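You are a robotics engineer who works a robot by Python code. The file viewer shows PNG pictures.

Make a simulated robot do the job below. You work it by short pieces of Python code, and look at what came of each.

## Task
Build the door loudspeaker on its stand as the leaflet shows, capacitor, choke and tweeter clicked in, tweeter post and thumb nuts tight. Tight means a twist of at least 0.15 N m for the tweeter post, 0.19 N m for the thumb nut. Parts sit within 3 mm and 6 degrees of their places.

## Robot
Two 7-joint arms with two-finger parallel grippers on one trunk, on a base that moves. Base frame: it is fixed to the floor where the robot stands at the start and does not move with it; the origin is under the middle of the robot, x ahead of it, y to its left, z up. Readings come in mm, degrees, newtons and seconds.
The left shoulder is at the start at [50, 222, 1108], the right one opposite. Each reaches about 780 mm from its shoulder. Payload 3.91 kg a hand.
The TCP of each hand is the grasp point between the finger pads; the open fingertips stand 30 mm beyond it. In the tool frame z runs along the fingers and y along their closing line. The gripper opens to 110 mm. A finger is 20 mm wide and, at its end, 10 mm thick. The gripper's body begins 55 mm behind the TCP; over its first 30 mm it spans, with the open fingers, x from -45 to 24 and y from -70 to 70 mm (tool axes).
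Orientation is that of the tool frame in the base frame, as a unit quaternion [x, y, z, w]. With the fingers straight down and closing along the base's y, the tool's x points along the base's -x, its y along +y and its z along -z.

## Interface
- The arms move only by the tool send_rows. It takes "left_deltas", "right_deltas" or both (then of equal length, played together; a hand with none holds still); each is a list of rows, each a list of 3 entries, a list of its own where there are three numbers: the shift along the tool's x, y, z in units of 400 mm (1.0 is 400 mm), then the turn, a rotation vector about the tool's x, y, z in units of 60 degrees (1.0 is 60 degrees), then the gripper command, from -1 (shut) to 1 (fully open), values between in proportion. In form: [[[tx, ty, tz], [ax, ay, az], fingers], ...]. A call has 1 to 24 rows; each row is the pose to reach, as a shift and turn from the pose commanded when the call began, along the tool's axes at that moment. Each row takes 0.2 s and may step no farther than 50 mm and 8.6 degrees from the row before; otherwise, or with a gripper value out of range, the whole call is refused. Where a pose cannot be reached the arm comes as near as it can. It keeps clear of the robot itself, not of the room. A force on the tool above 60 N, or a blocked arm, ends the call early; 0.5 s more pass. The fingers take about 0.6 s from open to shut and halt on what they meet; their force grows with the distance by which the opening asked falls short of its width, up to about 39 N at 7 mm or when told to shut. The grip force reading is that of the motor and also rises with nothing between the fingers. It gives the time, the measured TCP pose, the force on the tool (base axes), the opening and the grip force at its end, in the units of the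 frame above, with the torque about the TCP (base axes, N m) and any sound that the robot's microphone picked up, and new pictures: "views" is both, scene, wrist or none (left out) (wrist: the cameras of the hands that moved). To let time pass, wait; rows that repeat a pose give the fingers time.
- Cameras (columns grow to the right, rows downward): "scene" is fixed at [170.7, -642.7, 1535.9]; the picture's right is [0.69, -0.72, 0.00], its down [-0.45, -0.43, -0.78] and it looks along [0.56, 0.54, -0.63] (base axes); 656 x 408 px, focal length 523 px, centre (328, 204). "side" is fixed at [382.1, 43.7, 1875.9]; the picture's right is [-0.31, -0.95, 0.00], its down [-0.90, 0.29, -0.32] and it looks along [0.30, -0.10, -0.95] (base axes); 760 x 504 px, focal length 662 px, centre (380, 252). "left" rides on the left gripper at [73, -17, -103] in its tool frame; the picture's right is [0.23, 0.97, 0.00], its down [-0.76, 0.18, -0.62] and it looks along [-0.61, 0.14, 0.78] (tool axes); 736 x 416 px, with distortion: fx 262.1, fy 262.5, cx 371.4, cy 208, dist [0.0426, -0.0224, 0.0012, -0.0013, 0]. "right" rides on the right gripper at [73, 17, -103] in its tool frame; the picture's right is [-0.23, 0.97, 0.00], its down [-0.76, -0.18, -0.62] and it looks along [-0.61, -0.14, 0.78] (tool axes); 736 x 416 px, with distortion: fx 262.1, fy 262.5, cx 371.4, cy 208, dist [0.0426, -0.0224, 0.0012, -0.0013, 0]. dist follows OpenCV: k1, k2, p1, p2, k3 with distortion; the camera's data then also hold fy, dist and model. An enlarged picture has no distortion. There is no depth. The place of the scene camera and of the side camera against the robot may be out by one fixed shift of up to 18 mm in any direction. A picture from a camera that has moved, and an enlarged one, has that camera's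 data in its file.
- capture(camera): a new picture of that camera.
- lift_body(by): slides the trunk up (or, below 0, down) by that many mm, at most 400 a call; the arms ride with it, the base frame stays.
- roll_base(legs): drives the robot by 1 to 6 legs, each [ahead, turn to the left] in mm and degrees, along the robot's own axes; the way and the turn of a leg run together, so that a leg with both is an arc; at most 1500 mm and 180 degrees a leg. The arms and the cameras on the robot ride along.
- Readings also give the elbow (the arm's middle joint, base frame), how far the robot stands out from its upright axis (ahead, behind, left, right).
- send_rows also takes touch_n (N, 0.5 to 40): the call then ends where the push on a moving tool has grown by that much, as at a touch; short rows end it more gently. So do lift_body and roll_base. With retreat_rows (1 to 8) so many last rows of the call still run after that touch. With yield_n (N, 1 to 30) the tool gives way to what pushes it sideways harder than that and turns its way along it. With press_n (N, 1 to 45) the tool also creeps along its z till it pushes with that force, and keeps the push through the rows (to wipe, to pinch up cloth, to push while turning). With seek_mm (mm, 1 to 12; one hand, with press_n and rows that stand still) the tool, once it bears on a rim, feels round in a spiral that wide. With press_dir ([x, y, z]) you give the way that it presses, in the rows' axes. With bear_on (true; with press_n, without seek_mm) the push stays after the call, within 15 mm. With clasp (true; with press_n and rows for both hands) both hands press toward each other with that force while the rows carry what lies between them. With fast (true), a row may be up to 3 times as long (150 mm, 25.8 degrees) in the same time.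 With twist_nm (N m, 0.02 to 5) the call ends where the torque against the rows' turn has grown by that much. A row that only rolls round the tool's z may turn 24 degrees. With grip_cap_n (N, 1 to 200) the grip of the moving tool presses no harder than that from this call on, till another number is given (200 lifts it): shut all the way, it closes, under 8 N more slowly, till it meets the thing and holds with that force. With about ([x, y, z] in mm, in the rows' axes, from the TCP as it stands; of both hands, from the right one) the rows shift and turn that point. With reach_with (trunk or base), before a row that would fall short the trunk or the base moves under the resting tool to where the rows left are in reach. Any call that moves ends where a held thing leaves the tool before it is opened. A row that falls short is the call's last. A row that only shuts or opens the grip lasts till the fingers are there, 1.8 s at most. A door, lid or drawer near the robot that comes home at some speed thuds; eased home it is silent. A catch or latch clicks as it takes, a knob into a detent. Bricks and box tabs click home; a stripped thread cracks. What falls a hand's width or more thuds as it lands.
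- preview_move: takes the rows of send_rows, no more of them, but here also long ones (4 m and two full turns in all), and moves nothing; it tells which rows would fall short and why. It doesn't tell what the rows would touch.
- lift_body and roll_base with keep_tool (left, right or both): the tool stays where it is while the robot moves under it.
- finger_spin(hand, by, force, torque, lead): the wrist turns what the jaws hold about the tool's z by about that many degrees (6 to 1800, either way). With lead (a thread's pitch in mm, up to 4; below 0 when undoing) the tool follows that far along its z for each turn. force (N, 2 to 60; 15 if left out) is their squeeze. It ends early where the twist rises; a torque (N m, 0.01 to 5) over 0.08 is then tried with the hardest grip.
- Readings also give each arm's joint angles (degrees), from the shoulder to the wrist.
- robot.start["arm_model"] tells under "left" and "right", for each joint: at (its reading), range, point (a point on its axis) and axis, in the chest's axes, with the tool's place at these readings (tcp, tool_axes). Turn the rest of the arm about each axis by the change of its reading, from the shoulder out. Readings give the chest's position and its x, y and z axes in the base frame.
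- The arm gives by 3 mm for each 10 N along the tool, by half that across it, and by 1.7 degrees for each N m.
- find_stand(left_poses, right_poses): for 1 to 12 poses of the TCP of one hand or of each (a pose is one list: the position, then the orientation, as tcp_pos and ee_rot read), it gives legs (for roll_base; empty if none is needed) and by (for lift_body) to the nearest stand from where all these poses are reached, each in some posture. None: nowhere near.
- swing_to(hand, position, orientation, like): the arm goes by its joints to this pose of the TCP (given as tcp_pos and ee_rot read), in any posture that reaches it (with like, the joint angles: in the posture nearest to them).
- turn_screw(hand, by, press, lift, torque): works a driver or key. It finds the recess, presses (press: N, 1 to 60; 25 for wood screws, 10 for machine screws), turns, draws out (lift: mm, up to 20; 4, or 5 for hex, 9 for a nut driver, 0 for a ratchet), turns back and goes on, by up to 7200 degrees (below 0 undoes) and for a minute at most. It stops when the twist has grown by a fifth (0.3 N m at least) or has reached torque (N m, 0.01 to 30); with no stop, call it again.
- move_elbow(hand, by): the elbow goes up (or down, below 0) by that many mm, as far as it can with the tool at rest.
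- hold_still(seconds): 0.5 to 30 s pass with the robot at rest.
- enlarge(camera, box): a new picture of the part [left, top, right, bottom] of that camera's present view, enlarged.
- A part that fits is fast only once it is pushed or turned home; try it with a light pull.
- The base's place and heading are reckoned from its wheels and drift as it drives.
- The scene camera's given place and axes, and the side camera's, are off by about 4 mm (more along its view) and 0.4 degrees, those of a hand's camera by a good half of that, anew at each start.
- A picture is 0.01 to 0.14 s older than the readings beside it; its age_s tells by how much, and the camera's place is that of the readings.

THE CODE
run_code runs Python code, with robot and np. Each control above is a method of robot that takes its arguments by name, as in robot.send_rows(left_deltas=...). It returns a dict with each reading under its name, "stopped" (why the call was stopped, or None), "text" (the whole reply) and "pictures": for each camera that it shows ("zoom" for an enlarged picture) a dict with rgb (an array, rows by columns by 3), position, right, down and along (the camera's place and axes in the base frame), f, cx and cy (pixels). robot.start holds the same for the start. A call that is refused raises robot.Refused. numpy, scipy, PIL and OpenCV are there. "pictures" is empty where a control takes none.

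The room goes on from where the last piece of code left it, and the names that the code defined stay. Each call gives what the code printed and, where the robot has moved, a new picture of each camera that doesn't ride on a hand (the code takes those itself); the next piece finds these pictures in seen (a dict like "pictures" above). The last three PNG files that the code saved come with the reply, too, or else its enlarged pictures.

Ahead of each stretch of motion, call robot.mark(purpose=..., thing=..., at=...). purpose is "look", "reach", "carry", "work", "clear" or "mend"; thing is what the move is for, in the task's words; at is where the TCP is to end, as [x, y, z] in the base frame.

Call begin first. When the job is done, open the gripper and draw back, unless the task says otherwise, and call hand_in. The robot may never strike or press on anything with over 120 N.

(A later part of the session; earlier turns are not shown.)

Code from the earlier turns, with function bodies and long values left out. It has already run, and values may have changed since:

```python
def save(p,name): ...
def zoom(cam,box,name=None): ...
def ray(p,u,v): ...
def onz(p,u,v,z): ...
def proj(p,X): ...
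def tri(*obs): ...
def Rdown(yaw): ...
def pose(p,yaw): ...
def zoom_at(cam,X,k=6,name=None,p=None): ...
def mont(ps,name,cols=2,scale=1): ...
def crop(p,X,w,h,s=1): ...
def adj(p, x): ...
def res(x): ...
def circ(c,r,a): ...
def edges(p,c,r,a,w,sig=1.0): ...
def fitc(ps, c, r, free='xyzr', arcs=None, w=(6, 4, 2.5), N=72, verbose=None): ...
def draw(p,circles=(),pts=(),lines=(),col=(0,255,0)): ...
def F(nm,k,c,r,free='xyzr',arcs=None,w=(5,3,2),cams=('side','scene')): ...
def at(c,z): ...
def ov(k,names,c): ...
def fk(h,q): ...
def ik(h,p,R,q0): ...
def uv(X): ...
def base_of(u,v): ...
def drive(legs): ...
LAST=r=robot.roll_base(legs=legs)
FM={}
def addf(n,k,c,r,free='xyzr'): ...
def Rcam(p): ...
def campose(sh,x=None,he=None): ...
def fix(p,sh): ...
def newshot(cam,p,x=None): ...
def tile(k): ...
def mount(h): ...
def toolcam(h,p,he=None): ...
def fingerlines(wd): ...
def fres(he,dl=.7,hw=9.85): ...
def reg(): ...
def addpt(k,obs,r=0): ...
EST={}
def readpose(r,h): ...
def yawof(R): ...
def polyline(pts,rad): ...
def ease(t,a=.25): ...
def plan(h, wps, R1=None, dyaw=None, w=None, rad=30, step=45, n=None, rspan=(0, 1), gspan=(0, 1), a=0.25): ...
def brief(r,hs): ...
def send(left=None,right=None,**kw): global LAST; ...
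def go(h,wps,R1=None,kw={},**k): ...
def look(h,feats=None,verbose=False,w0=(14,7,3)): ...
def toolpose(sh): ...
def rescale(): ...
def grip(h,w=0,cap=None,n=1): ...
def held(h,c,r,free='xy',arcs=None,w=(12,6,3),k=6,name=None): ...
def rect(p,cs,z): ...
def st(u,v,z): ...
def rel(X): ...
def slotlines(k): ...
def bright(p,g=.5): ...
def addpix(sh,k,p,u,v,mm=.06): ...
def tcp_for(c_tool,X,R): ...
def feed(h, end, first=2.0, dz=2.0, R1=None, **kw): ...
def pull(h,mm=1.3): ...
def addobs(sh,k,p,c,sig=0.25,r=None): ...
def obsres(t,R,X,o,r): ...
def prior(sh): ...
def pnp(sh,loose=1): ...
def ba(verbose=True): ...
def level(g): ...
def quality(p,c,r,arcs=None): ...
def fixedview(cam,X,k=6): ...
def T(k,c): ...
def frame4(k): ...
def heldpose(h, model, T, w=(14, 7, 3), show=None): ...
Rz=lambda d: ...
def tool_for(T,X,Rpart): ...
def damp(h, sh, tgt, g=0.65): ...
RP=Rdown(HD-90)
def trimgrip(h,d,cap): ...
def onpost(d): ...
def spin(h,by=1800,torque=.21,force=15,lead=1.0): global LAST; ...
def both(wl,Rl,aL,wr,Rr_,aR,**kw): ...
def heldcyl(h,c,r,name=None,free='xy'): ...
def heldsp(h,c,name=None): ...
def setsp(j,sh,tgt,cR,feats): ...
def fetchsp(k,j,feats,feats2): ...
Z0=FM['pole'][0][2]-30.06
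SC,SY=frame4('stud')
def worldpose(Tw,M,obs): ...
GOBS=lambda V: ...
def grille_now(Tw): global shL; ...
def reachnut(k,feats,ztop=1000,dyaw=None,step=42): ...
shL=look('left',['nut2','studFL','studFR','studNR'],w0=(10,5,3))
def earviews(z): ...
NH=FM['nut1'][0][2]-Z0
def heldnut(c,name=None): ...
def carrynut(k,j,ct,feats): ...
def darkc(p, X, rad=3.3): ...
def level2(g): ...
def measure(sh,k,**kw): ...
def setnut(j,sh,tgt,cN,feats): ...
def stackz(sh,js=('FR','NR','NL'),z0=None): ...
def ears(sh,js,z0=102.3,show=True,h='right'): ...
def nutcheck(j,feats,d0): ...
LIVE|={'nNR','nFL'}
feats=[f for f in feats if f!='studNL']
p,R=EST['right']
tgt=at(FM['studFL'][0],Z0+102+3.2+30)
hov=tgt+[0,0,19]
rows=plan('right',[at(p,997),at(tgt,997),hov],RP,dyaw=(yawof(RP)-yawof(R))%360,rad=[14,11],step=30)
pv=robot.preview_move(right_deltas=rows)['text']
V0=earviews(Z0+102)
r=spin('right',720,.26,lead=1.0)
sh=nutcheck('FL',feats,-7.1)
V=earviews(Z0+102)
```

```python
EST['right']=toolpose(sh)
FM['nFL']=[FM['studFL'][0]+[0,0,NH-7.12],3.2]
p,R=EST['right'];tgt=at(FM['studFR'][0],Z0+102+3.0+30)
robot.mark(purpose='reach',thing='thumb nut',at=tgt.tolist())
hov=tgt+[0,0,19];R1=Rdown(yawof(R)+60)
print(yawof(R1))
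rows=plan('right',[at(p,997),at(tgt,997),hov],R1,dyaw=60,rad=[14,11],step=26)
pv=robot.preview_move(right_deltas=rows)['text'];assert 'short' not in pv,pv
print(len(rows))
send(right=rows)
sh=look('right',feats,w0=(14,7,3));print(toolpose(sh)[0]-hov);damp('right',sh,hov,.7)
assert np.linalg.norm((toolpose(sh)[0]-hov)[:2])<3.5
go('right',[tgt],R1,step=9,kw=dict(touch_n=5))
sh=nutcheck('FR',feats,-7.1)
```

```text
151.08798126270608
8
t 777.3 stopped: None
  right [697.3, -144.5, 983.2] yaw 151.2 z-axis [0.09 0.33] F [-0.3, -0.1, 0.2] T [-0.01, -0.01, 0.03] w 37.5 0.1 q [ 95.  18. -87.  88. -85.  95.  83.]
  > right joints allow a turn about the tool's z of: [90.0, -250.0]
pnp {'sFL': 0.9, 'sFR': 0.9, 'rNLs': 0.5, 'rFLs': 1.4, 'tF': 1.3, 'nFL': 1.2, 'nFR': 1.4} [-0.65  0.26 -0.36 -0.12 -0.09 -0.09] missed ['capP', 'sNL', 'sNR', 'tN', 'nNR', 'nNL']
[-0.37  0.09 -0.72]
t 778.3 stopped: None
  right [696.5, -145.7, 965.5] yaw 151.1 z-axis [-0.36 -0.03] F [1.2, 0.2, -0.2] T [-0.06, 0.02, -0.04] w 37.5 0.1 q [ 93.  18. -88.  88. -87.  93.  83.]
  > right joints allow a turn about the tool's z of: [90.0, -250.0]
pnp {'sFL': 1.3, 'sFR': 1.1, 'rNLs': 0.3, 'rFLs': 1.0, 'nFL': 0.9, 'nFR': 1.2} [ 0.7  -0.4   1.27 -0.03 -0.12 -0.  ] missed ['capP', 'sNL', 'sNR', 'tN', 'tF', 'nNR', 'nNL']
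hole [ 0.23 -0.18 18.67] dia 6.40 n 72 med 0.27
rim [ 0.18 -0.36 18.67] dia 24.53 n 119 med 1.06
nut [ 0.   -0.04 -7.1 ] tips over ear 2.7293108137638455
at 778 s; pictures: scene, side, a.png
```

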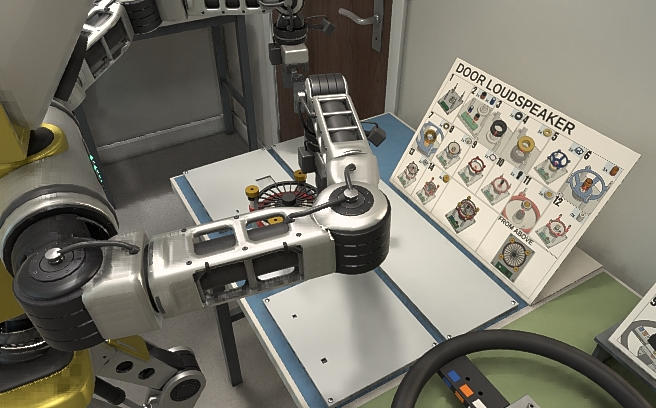

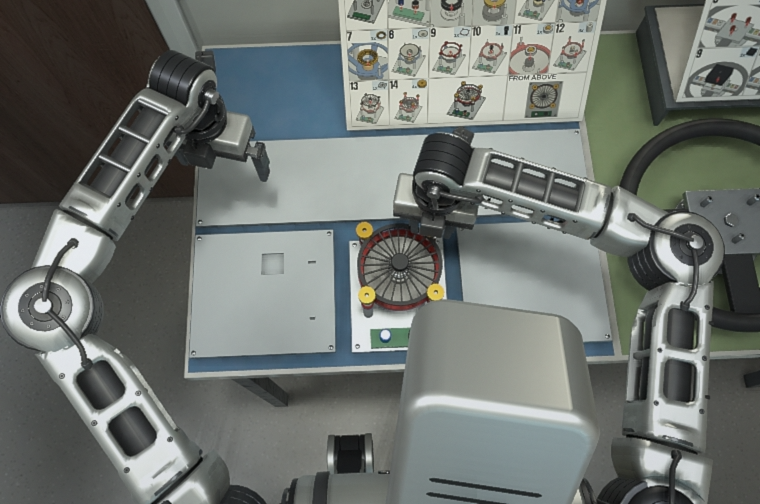

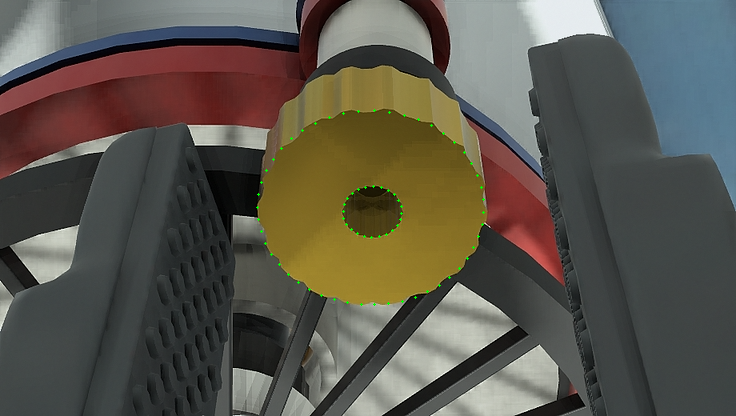

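```python
robot.mark(purpose='work',thing='thumb nut',at=[696.6,-145.4,966])
Za=fix(zoom_at('left',at(FM['studFR'][0],Z0+112),6,p=fix(shL['full'],shL)),shL)
r0=grip('right',0,cap=35)
y0=yawof(readpose(r0,'right')[1])
rows=[[[0,0,0],[0,0,a/60],-1] for a in np.arange(1,17)*0.9]
r=send(right=rows,twist_nm=.23)
print('turned',y0-yawof(readpose(r,'right')[1]),r['right_torque'],r0['right_torque'],r['right_joint angles'][-1]-r0['right_joint angles'][-1])
Zb=fix(zoom_at('left',at(FM['studFR'][0],Z0+112),6,p=fix(shL['full'],shL)),shL)
mont([Za,Zb],'a.png')
```

```text
t 779.3 stopped: None
  right [696.5, -145.5, 965.4] yaw 151.3 z-axis [-0.06 -0.22] F [0.1, 0.2, -0.6] T [0.06, 0.08, 0.04] w 23.8 33.3 q [ 93.  18. -88.  88. -87.  93.  83.]
  > right joints allow a turn about the tool's z of: [90.0, -250.0]
t 782.8 stopped: stopped in row 10 (right hand): the torque grew by the amount asked; the commanded pose is now the measured one
  right [696.6, -145.5, 965.3] yaw 143.5 z-axis [-0.14 -0.07] F [-2.7, 1.1, -0.2] T [0.02, -0.02, -0.14] w 23.8 33.8 q [ 93.  18. -88.  88. -87.  93.  90.]
  > right joints allow a turn about the tool's z of: [80.0, -260.0]
  > stopped in row 10 (right hand): the torque grew by the amount asked; the commanded pose is now the measured one
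turned 7.760015083274055 [0.02, -0.02, -0.14] [0.06, 0.08, 0.04] 7.400000000000006
at 783 s; pictures: scene, side, a.png
```

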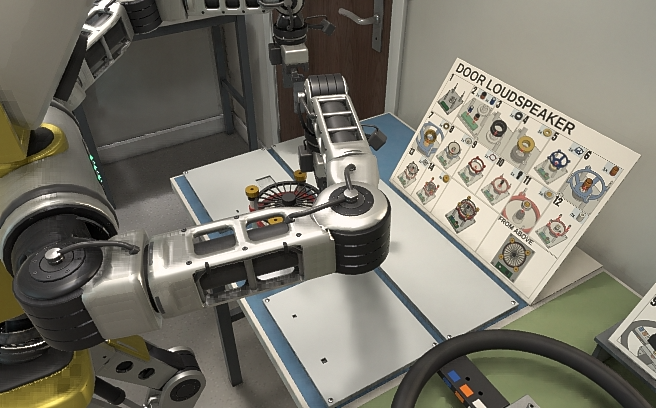

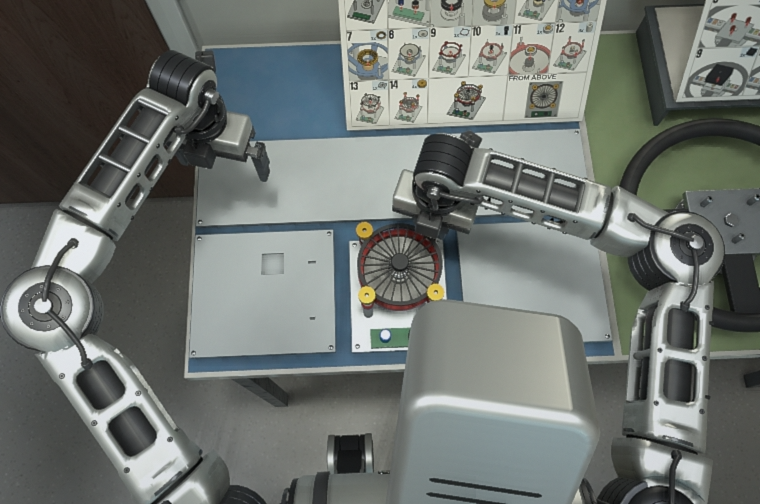

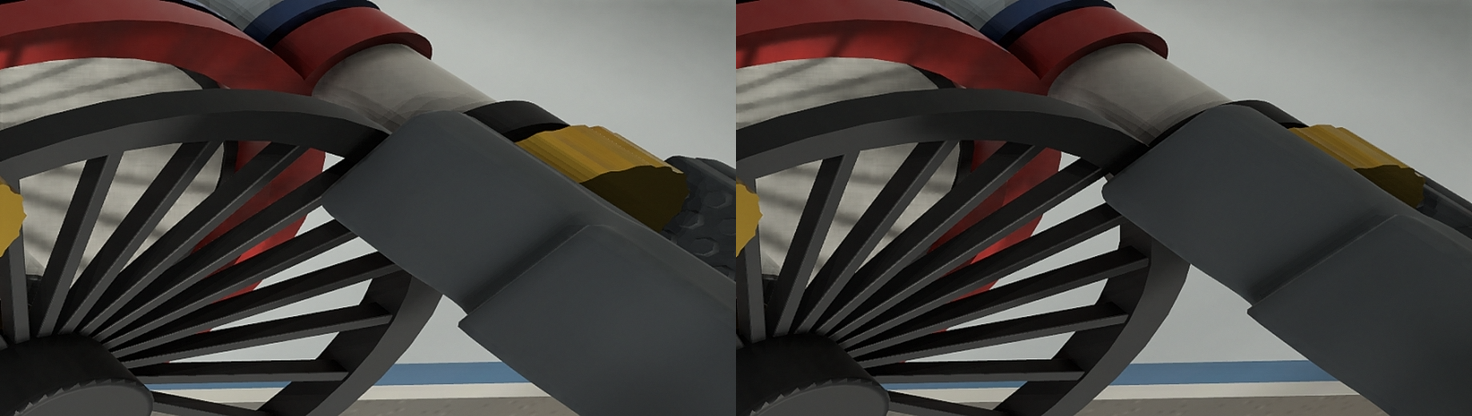

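```python
A=Za['rgb'][100:240,540:720];B=Zb['rgb'][100:240,540:720]
g=lambda x:np.clip(255*(x/255.)**.6,0,255).astype(np.uint8)
mont([g(A),g(B)],'a.png',scale=4)
c=np.array([.23,-.18,18.67])
full=toolcam('right',robot.capture(camera='right')['pictures']['right']);P=toolcam('right',zoom_at('right',c,5,p=full))
save(P,'b.png')
print(r['text'][-700:])
```

```text
145.5, 965.3]
right_ee_rot: [0.95, -0.313, -0.001, 0.001]
right_wrist_force: [-2.7, 1.1, -0.2]
right_torque: [0.02, -0.02, -0.14]
right_grip_width: 23.8
right_gripper_force: 33.8
right_joint angles: [93.3, 18.0, -88.0, 87.8, -86.9, 93.3, 90.5]
right_elbow: [512.5, -365.4, 1135.2]
right joints allow a turn about the tool's z of: [80.0, -260.0]
trunk travel left (down, up): [-364.0, 119.0]
robot x, y, heading: [269.7, 15.4, -16.2]
stands out: [647.0, 293.0, 458.0, 353.0]
chest position: [267.5, 10.2, 1122.2]
chest axes: [[0.9614, -0.2753, 0.0], [0.2753, 0.9614, 0.0], [0.0, 0.0, 1.0]]
stopped in row 10 (right hand): the torque grew by the amount asked; the commanded pose is now the measured one
at 783 s; pictures: a.png, b.png
```

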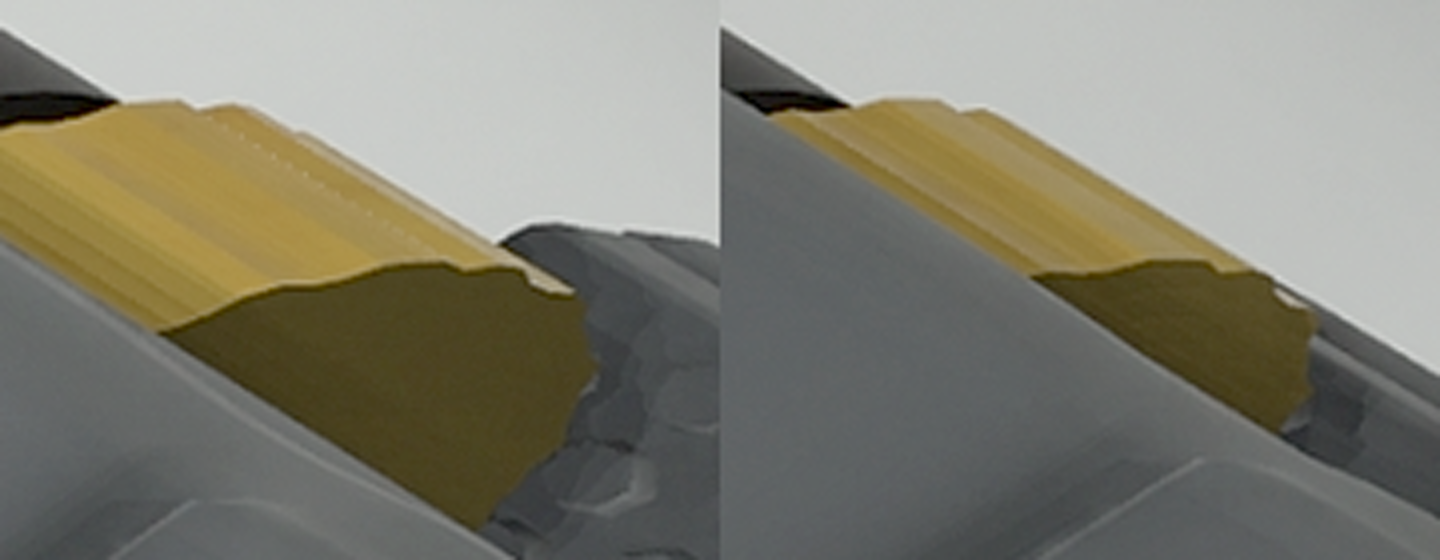

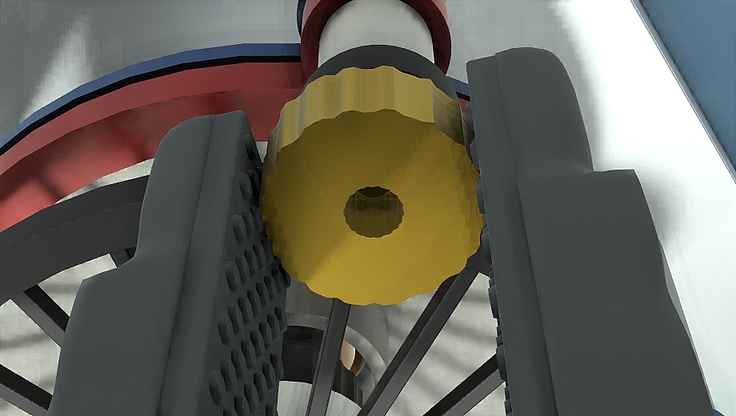

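```python
j0=r['right_joint angles'][-1];y0=yawof(readpose(r,'right')[1])
rows=[[[0,0,0],[0,0,a/60],-1] for a in (1,2,3,4)]
r=send(right=rows,twist_nm=.55)
print(y0-yawof(readpose(r,'right')[1]),r['right_joint angles'][-1]-j0)
T=[r['right_torque'][2]]
for i in range(4):
    q=robot.capture(camera='right');T.append(q.get('right_torque',[None]*3)[2])
print(T)
```

```text
t 784.2 stopped: None
  right [696.4, -145.5, 965.3] yaw 140.6 z-axis [-0.22  0.08] F [0.3, -0.2, -1.4] T [-0.02, 0.0, 0.27] w 23.8 34.6 q [ 93.  18. -88.  88. -87.  93.  93.]
  > right joints allow a turn about the tool's z of: [80.0, -260.0]
2.9365737763608593 2.9000000000000057
[0.27, None, None, None, None]
at 784 s; pictures: scene, side
```

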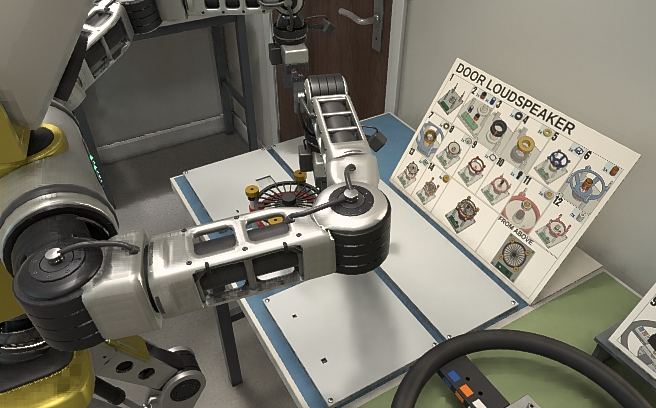

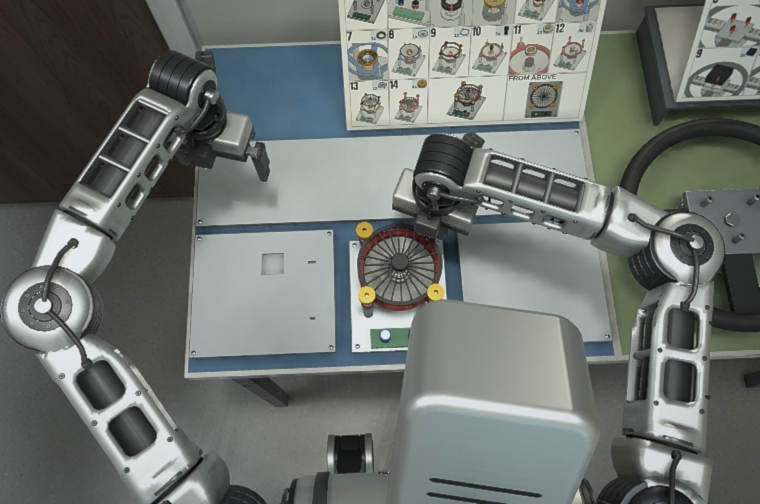

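```python
def tq(n=3):
    T=[robot.hold_still(seconds=.5)['right_torque'][2] for i in range(n)];return T
Ta=[r['right_torque'][2]]+tq(3);print(Ta,np.mean(Ta))
j0=r['right_joint angles'][-1]
r=send(right=[[[0,0,0],[0,0,a/60],-1] for a in (1.2,2.4,3.6,4.8,6)],twist_nm=.14)
Tb=[r['right_torque'][2]]+tq(3);print(Tb,np.mean(Tb),r['right_joint angles'][-1]-j0)
```

```text
[0.27, 0.14, 0.17, 0.11] 0.17250000000000001
t 786.6 stopped: stopped in row 3 (right hand): the torque grew by the amount asked; the commanded pose is now the measured one
  right [696.4, -145.4, 965.3] yaw 139.3 z-axis [-0.15 -0.07] F [-0.1, 0.4, -0.6] T [0.01, 0.02, -0.15] w 23.8 34.3 q [ 93.  18. -88.  88. -87.  93.  95.]
  > right joints allow a turn about the tool's z of: [80.0, -260.0]
  > stopped in row 3 (right hand): the torque grew by the amount asked; the commanded pose is now the measured one
[-0.15, -0.12, -0.07, -0.04] -0.095 1.5
at 788 s; pictures: scene, side
```

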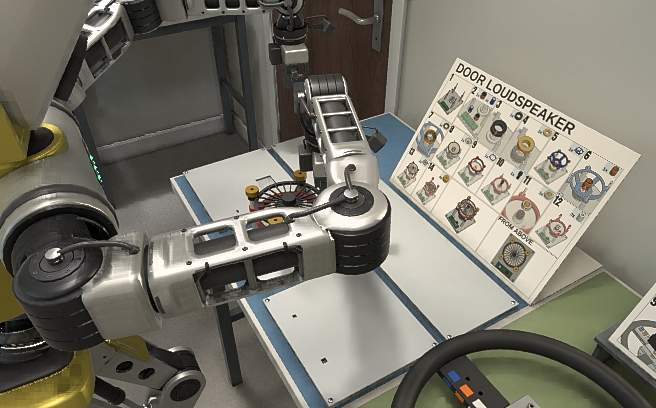

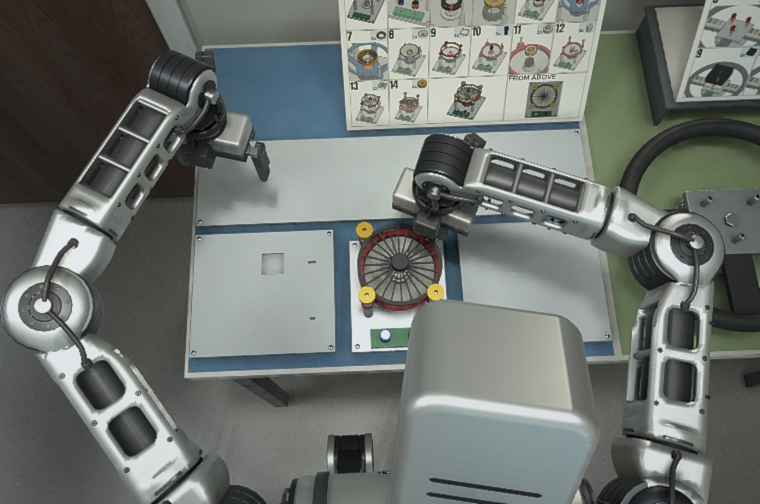

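```python
r=send(right=[[[0,0,0],[0,0,a/60],-1] for a in (1,2)])
robot.mark(purpose='clear',thing='thumb nut',at=[696.5,-145.5,997])
grip('right',38)
def hop(j,dyaw=0):
    sh=look('right',feats,w0=(14,7,3));p,R=EST['right']=toolpose(sh);tgt=at(FM['stud'+j][0],Z0+102+3.0+30)
    robot.mark(purpose='reach',thing='thumb nut',at=tgt.tolist())
    hov=tgt+[0,0,19];R1=Rdown(yawof(R)+dyaw)
    rows=plan('right',[at(p,997),at(tgt,997),hov],R1,dyaw=dyaw,rad=[14,11],step=26)
    pv=robot.preview_move(right_deltas=rows)['text'];assert 'short' not in pv,pv
    send(right=rows)
    sh=look('right',feats,w0=(14,7,3));print(toolpose(sh)[0]-hov);damp('right',sh,hov,.7)
    assert np.linalg.norm((toolpose(sh)[0]-hov)[:2])<3.5
    go('right',[tgt],R1,step=9,kw=dict(touch_n=5))
    return nutcheck(j,feats,-7.1)
sh=hop('NR',55)
```

```text
t 788.8 stopped: None
  right [696.3, -145.3, 965.3] yaw 138.2 z-axis [-0.15 -0.07] F [0.0, -1.0, 0.4] T [0.0, 0.03, 0.25] w 23.8 33.9 q [ 93.  18. -88.  88. -87.  93.  96.]
  > right joints allow a turn about the tool's z of: [70.0, -260.0]
t 789.3 stopped: None
  right [696.3, -145.4, 965.3] yaw 137.7 z-axis [-0.11  0.04] F [0.5, 0.6, 1.2] T [-0.01, -0.02, 0.01] w 37.7 0.1 q [ 93.  18. -88.  88. -87.  93.  96.]
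  > right joints allow a turn about the tool's z of: [70.0, -260.0]
pnp {'sFL': 0.7, 'sNR': 0.6, 'rNLs': 0.7, 'tF': 1.5, 'nFL': 1.3, 'nFR': 1.1} [-0.46 -1.   -0.02 -0.13 -0.09  0.01] missed ['capP', 'sNL', 'sFR', 'rFLs', 'tN', 'nNR', 'nNL']
t 791.3 stopped: None
  right [601.9, -118.5, 986.3] yaw -167.4 z-axis [-0.35  0.08] F [0.0, -0.5, 1.4] T [-0.03, 0.0, 0.01] w 37.7 0.1 q [ 94.  23. -84. 111. -84.  96.  60.]
  > right joints allow a turn about the tool's z of: [110.0, -230.0]
pnp {'nNR': 0.9, 'nNL': 1.0} [-0.43 -0.98  0.56 -0.01  0.02  0.05] missed ['capP', 'sFL', 'sNL', 'sFR', 'sNR', 'rNLs', 'rFLs', 'tN', 'tF', 'nFL', 'nFR']
[ 0.51 -0.75  0.26]
t 792.5 stopped: None
  right [601.3, -116.6, 965.0] yaw -167.4 z-axis [ 0.04 -0.34] F [0.4, 0.3, -0.5] T [-0.02, -0.01, -0.01] w 37.7 0.0 q [ 92.  23. -86. 112. -86.  94.  61.]
  > right joints allow a turn about the tool's z of: [110.0, -230.0]
pnp {'nNR': 1.3, 'nNL': 1.3} [-0.02 -0.9   0.34 -0.01  0.    0.01] missed ['capP', 'sFL', 'sNL', 'sFR', 'sNR', 'rNLs', 'rFLs', 'tN', 'tF', 'nFL', 'nFR']
hole [-0.34 -0.02 19.21] dia 6.40 n 72 med 0.27
rim [-0.32 -0.15 19.21] dia 24.68 n 119 med 1.26
nut [ 0.02 -0.09 -7.1 ] tips over ear 3.211814121688576
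at 793 s; pictures: scene, side, a.png
```

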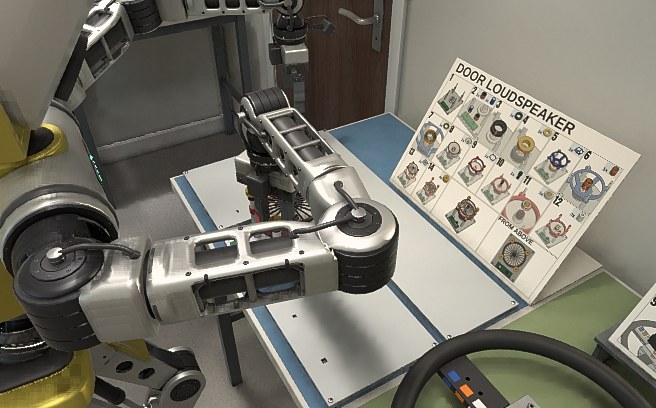

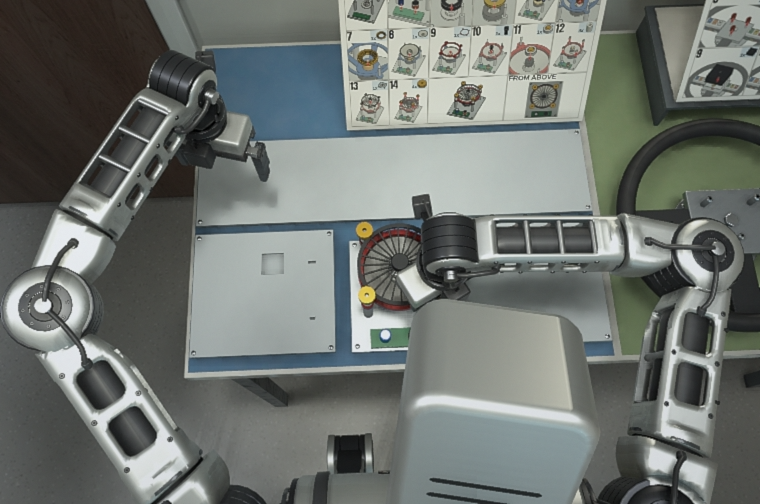

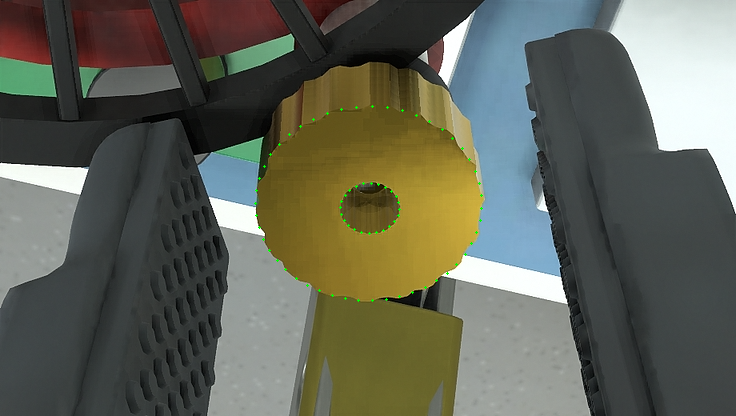

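```python
robot.mark(purpose='work',thing='thumb nut',at=[600.8,-117.5,966])
r0=grip('right',0,cap=35)
r=send(right=[[[0,0,0],[0,0,a/60],-1] for a in (1,2)])
print(r0['right_torque'],r['right_torque'],r['right_joint angles'][-1]-r0['right_joint angles'][-1])
```

```text
t 793.3 stopped: None
  right [601.2, -116.8, 964.8] yaw -167.4 z-axis [0.34 0.04] F [-0.4, -0.8, -0.1] T [-0.04, 0.02, 0.05] w 23.6 33.4 q [ 92.  23. -85. 112. -87.  94.  61.]
  > right joints allow a turn about the tool's z of: [110.0, -230.0]
t 794.0 stopped: None
  right [601.1, -116.8, 964.8] yaw -169.0 z-axis [ 0.35 -0.08] F [-0.6, -0.3, 0.2] T [-0.04, 0.04, 0.31] w 23.7 34.2 q [ 92.  23. -85. 112. -87.  94.  62.]
  > right joints allow a turn about the tool's z of: [110.0, -230.0]
[-0.04, 0.02, 0.05] [-0.04, 0.04, 0.31] 1.6000000000000014
at 794 s; pictures: scene, side
```

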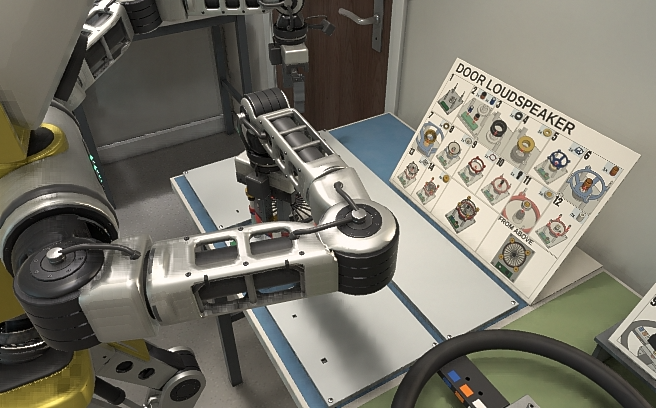

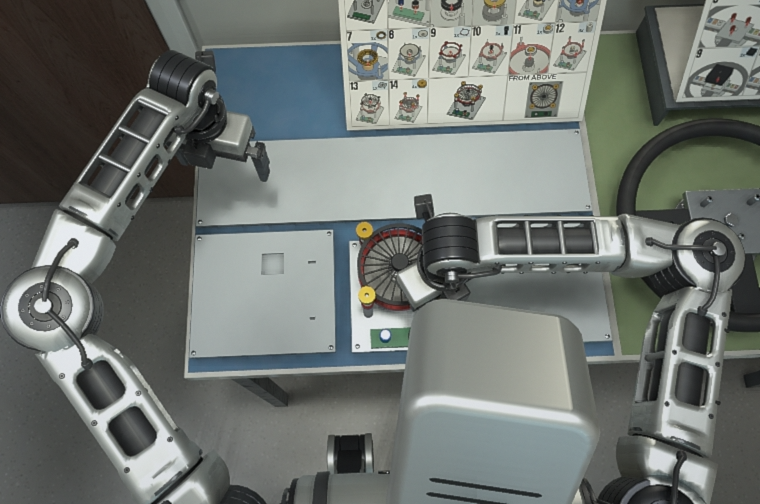

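```python
end=np.array([590,-300,1040.])
robot.mark(purpose='clear',thing='thumb nut',at=end.tolist())
grip('right',40)
p,R=EST['right']=readpose(LAST,'right')
rows=plan('right',[at(p,1030),end],RP,dyaw=(yawof(RP)-yawof(R))%360,w=110,rad=35,step=38,gspan=(.3,.9),rspan=(.15,1))
pv=robot.preview_move(right_deltas=rows)['text'];assert 'short' not in pv,pv
send(right=rows)
V={'side':fixedview('side',at(SC,Z0+80)),'scene':fixedview('scene',at(SC,Z0+60))}
save(robot.enlarge(camera='side',box=[310,205,530,365])['pictures']['zoom'],'a.png')
save(robot.enlarge(camera='scene',box=[195,150,395,300])['pictures']['zoom'],'b.png')
save(zoom_at('left',at(SC,Z0+80),2.2,p=robot.capture(camera='left')['pictures']['left']),'c.png')
```

```text
t 794.5 stopped: None
  right [601.1, -116.8, 964.8] yaw -169.3 z-axis [0.23 0.02] F [-0.1, -0.1, 0.0] T [0.03, -0.03, -0.01] w 39.7 0.1 q [ 92.  23. -85. 112. -87.  94.  63.]
  > right joints allow a turn about the tool's z of: [110.0, -230.0]
t 796.9 stopped: None
  right [589.7, -299.9, 1042.9] yaw -106.1 z-axis [ 0.07 -0.09] F [-0.2, -0.2, 0.2] T [0.0, 0.01, -0.01] w 109.4 0.1 q [ 96.  52. -76. 112. -79. 106. -28.]
  > right joints allow a turn about the tool's z of: [200.0, -140.0]
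at 797 s; pictures: scene, side, a.png, b.png, c.png
```

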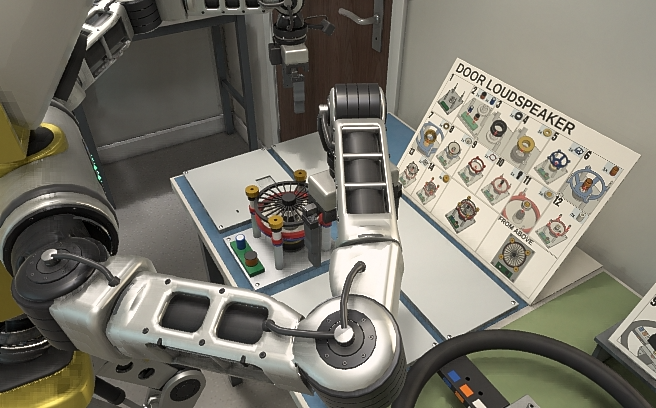

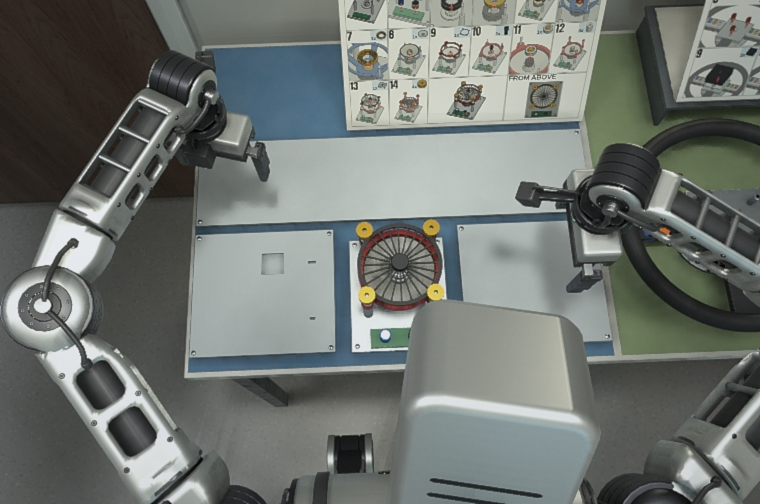

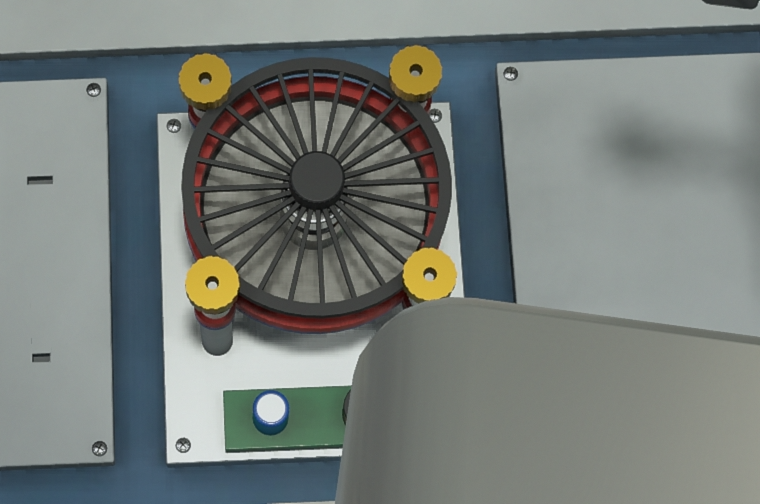

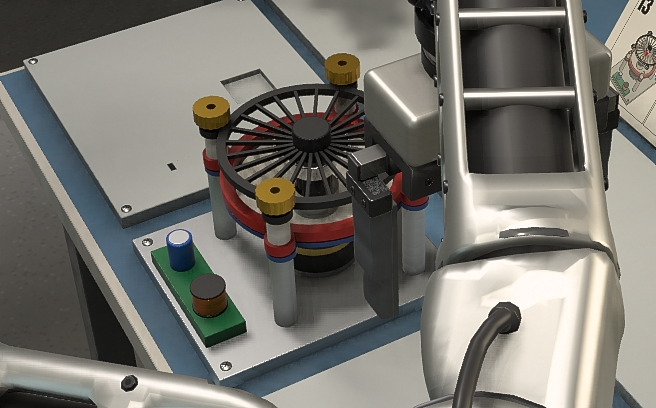

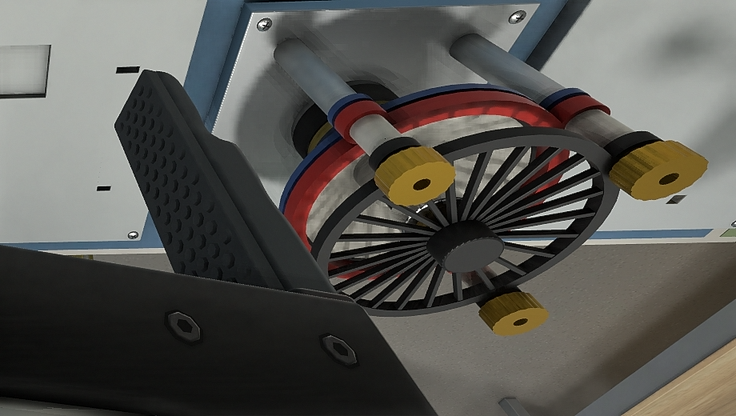

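```python
S=fixedview('side',at(SC,Z0+110));C=fixedview('scene',at(SC,Z0+100))
for j in('FL','FR','NL','NR'):
    X=at(FM['stud'+j][0],Z0+116);ps=[S]
    if j!='NL':ps.append(fix(zoom_at('left',X,6,p=fix(shL['full'],shL)),shL))
    if j!='FR':ps.append(C)
    c1,_=fitc(ps,X,3.2,'xyz',w=(6,4,2.5));print(j,'nut top',np.round(c1-at(X,Z0),2))
c1,r1=fitc([S,C],at(SC,Z0+113.5),12.5,'xyzr',w=(6,4,2.5),verbose='hub');print(c1-at(SC,Z0))
S2=fixedview('side',at(SC,Z0+80))
save(draw(S2,[(at(SC,Z0+80),52)],pts=[at(SC,Z0+113.5)]),'a.png')
save(robot.enlarge(camera='scene',box=[240,165,350,275])['pictures']['zoom'],'b.png')
save(robot.enlarge(camera='side',box=[430,70,590,130])['pictures']['zoom'],'c.png')
```

```text
FL nut top [ -0.05  -0.05 115.56]
FR nut top [ -0.04  -0.   115.37]
NL nut top [ -0.11   0.05 115.61]
NR nut top [  0.04   0.05 115.29]
hub [662.6  -83.83 942.68] dia 24.86 n 140 med 0.48
[  0.37  -0.41 111.41]
at 797 s; pictures: a.png, b.png, c.png
```

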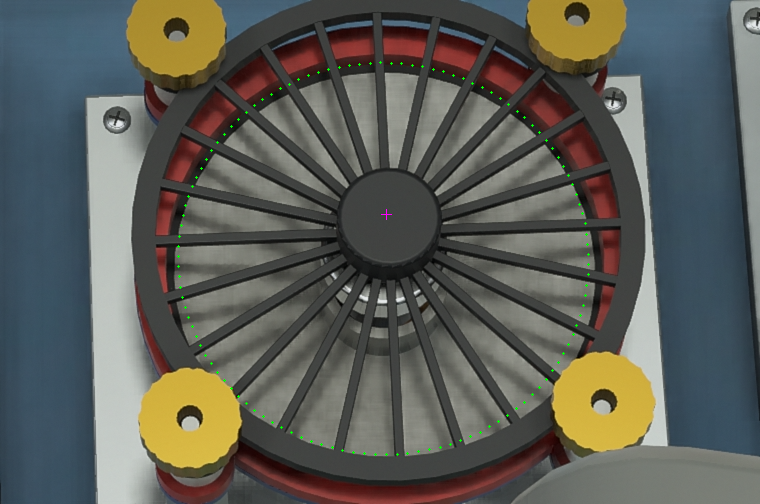

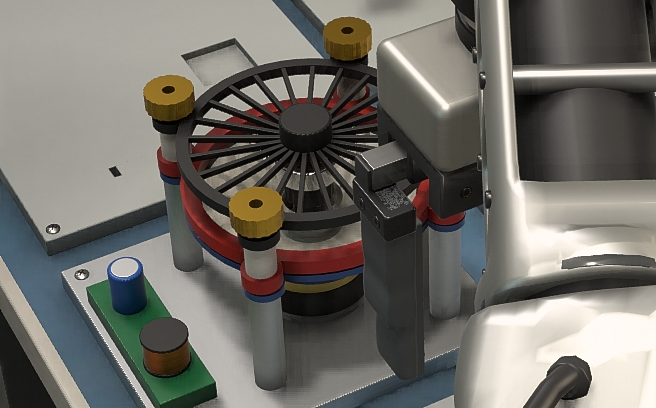

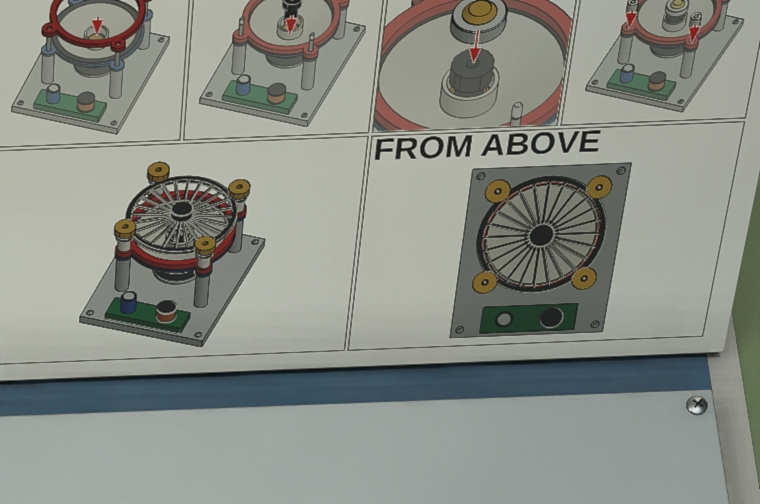

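Request:
hand_in()

```text
Handed in.
```

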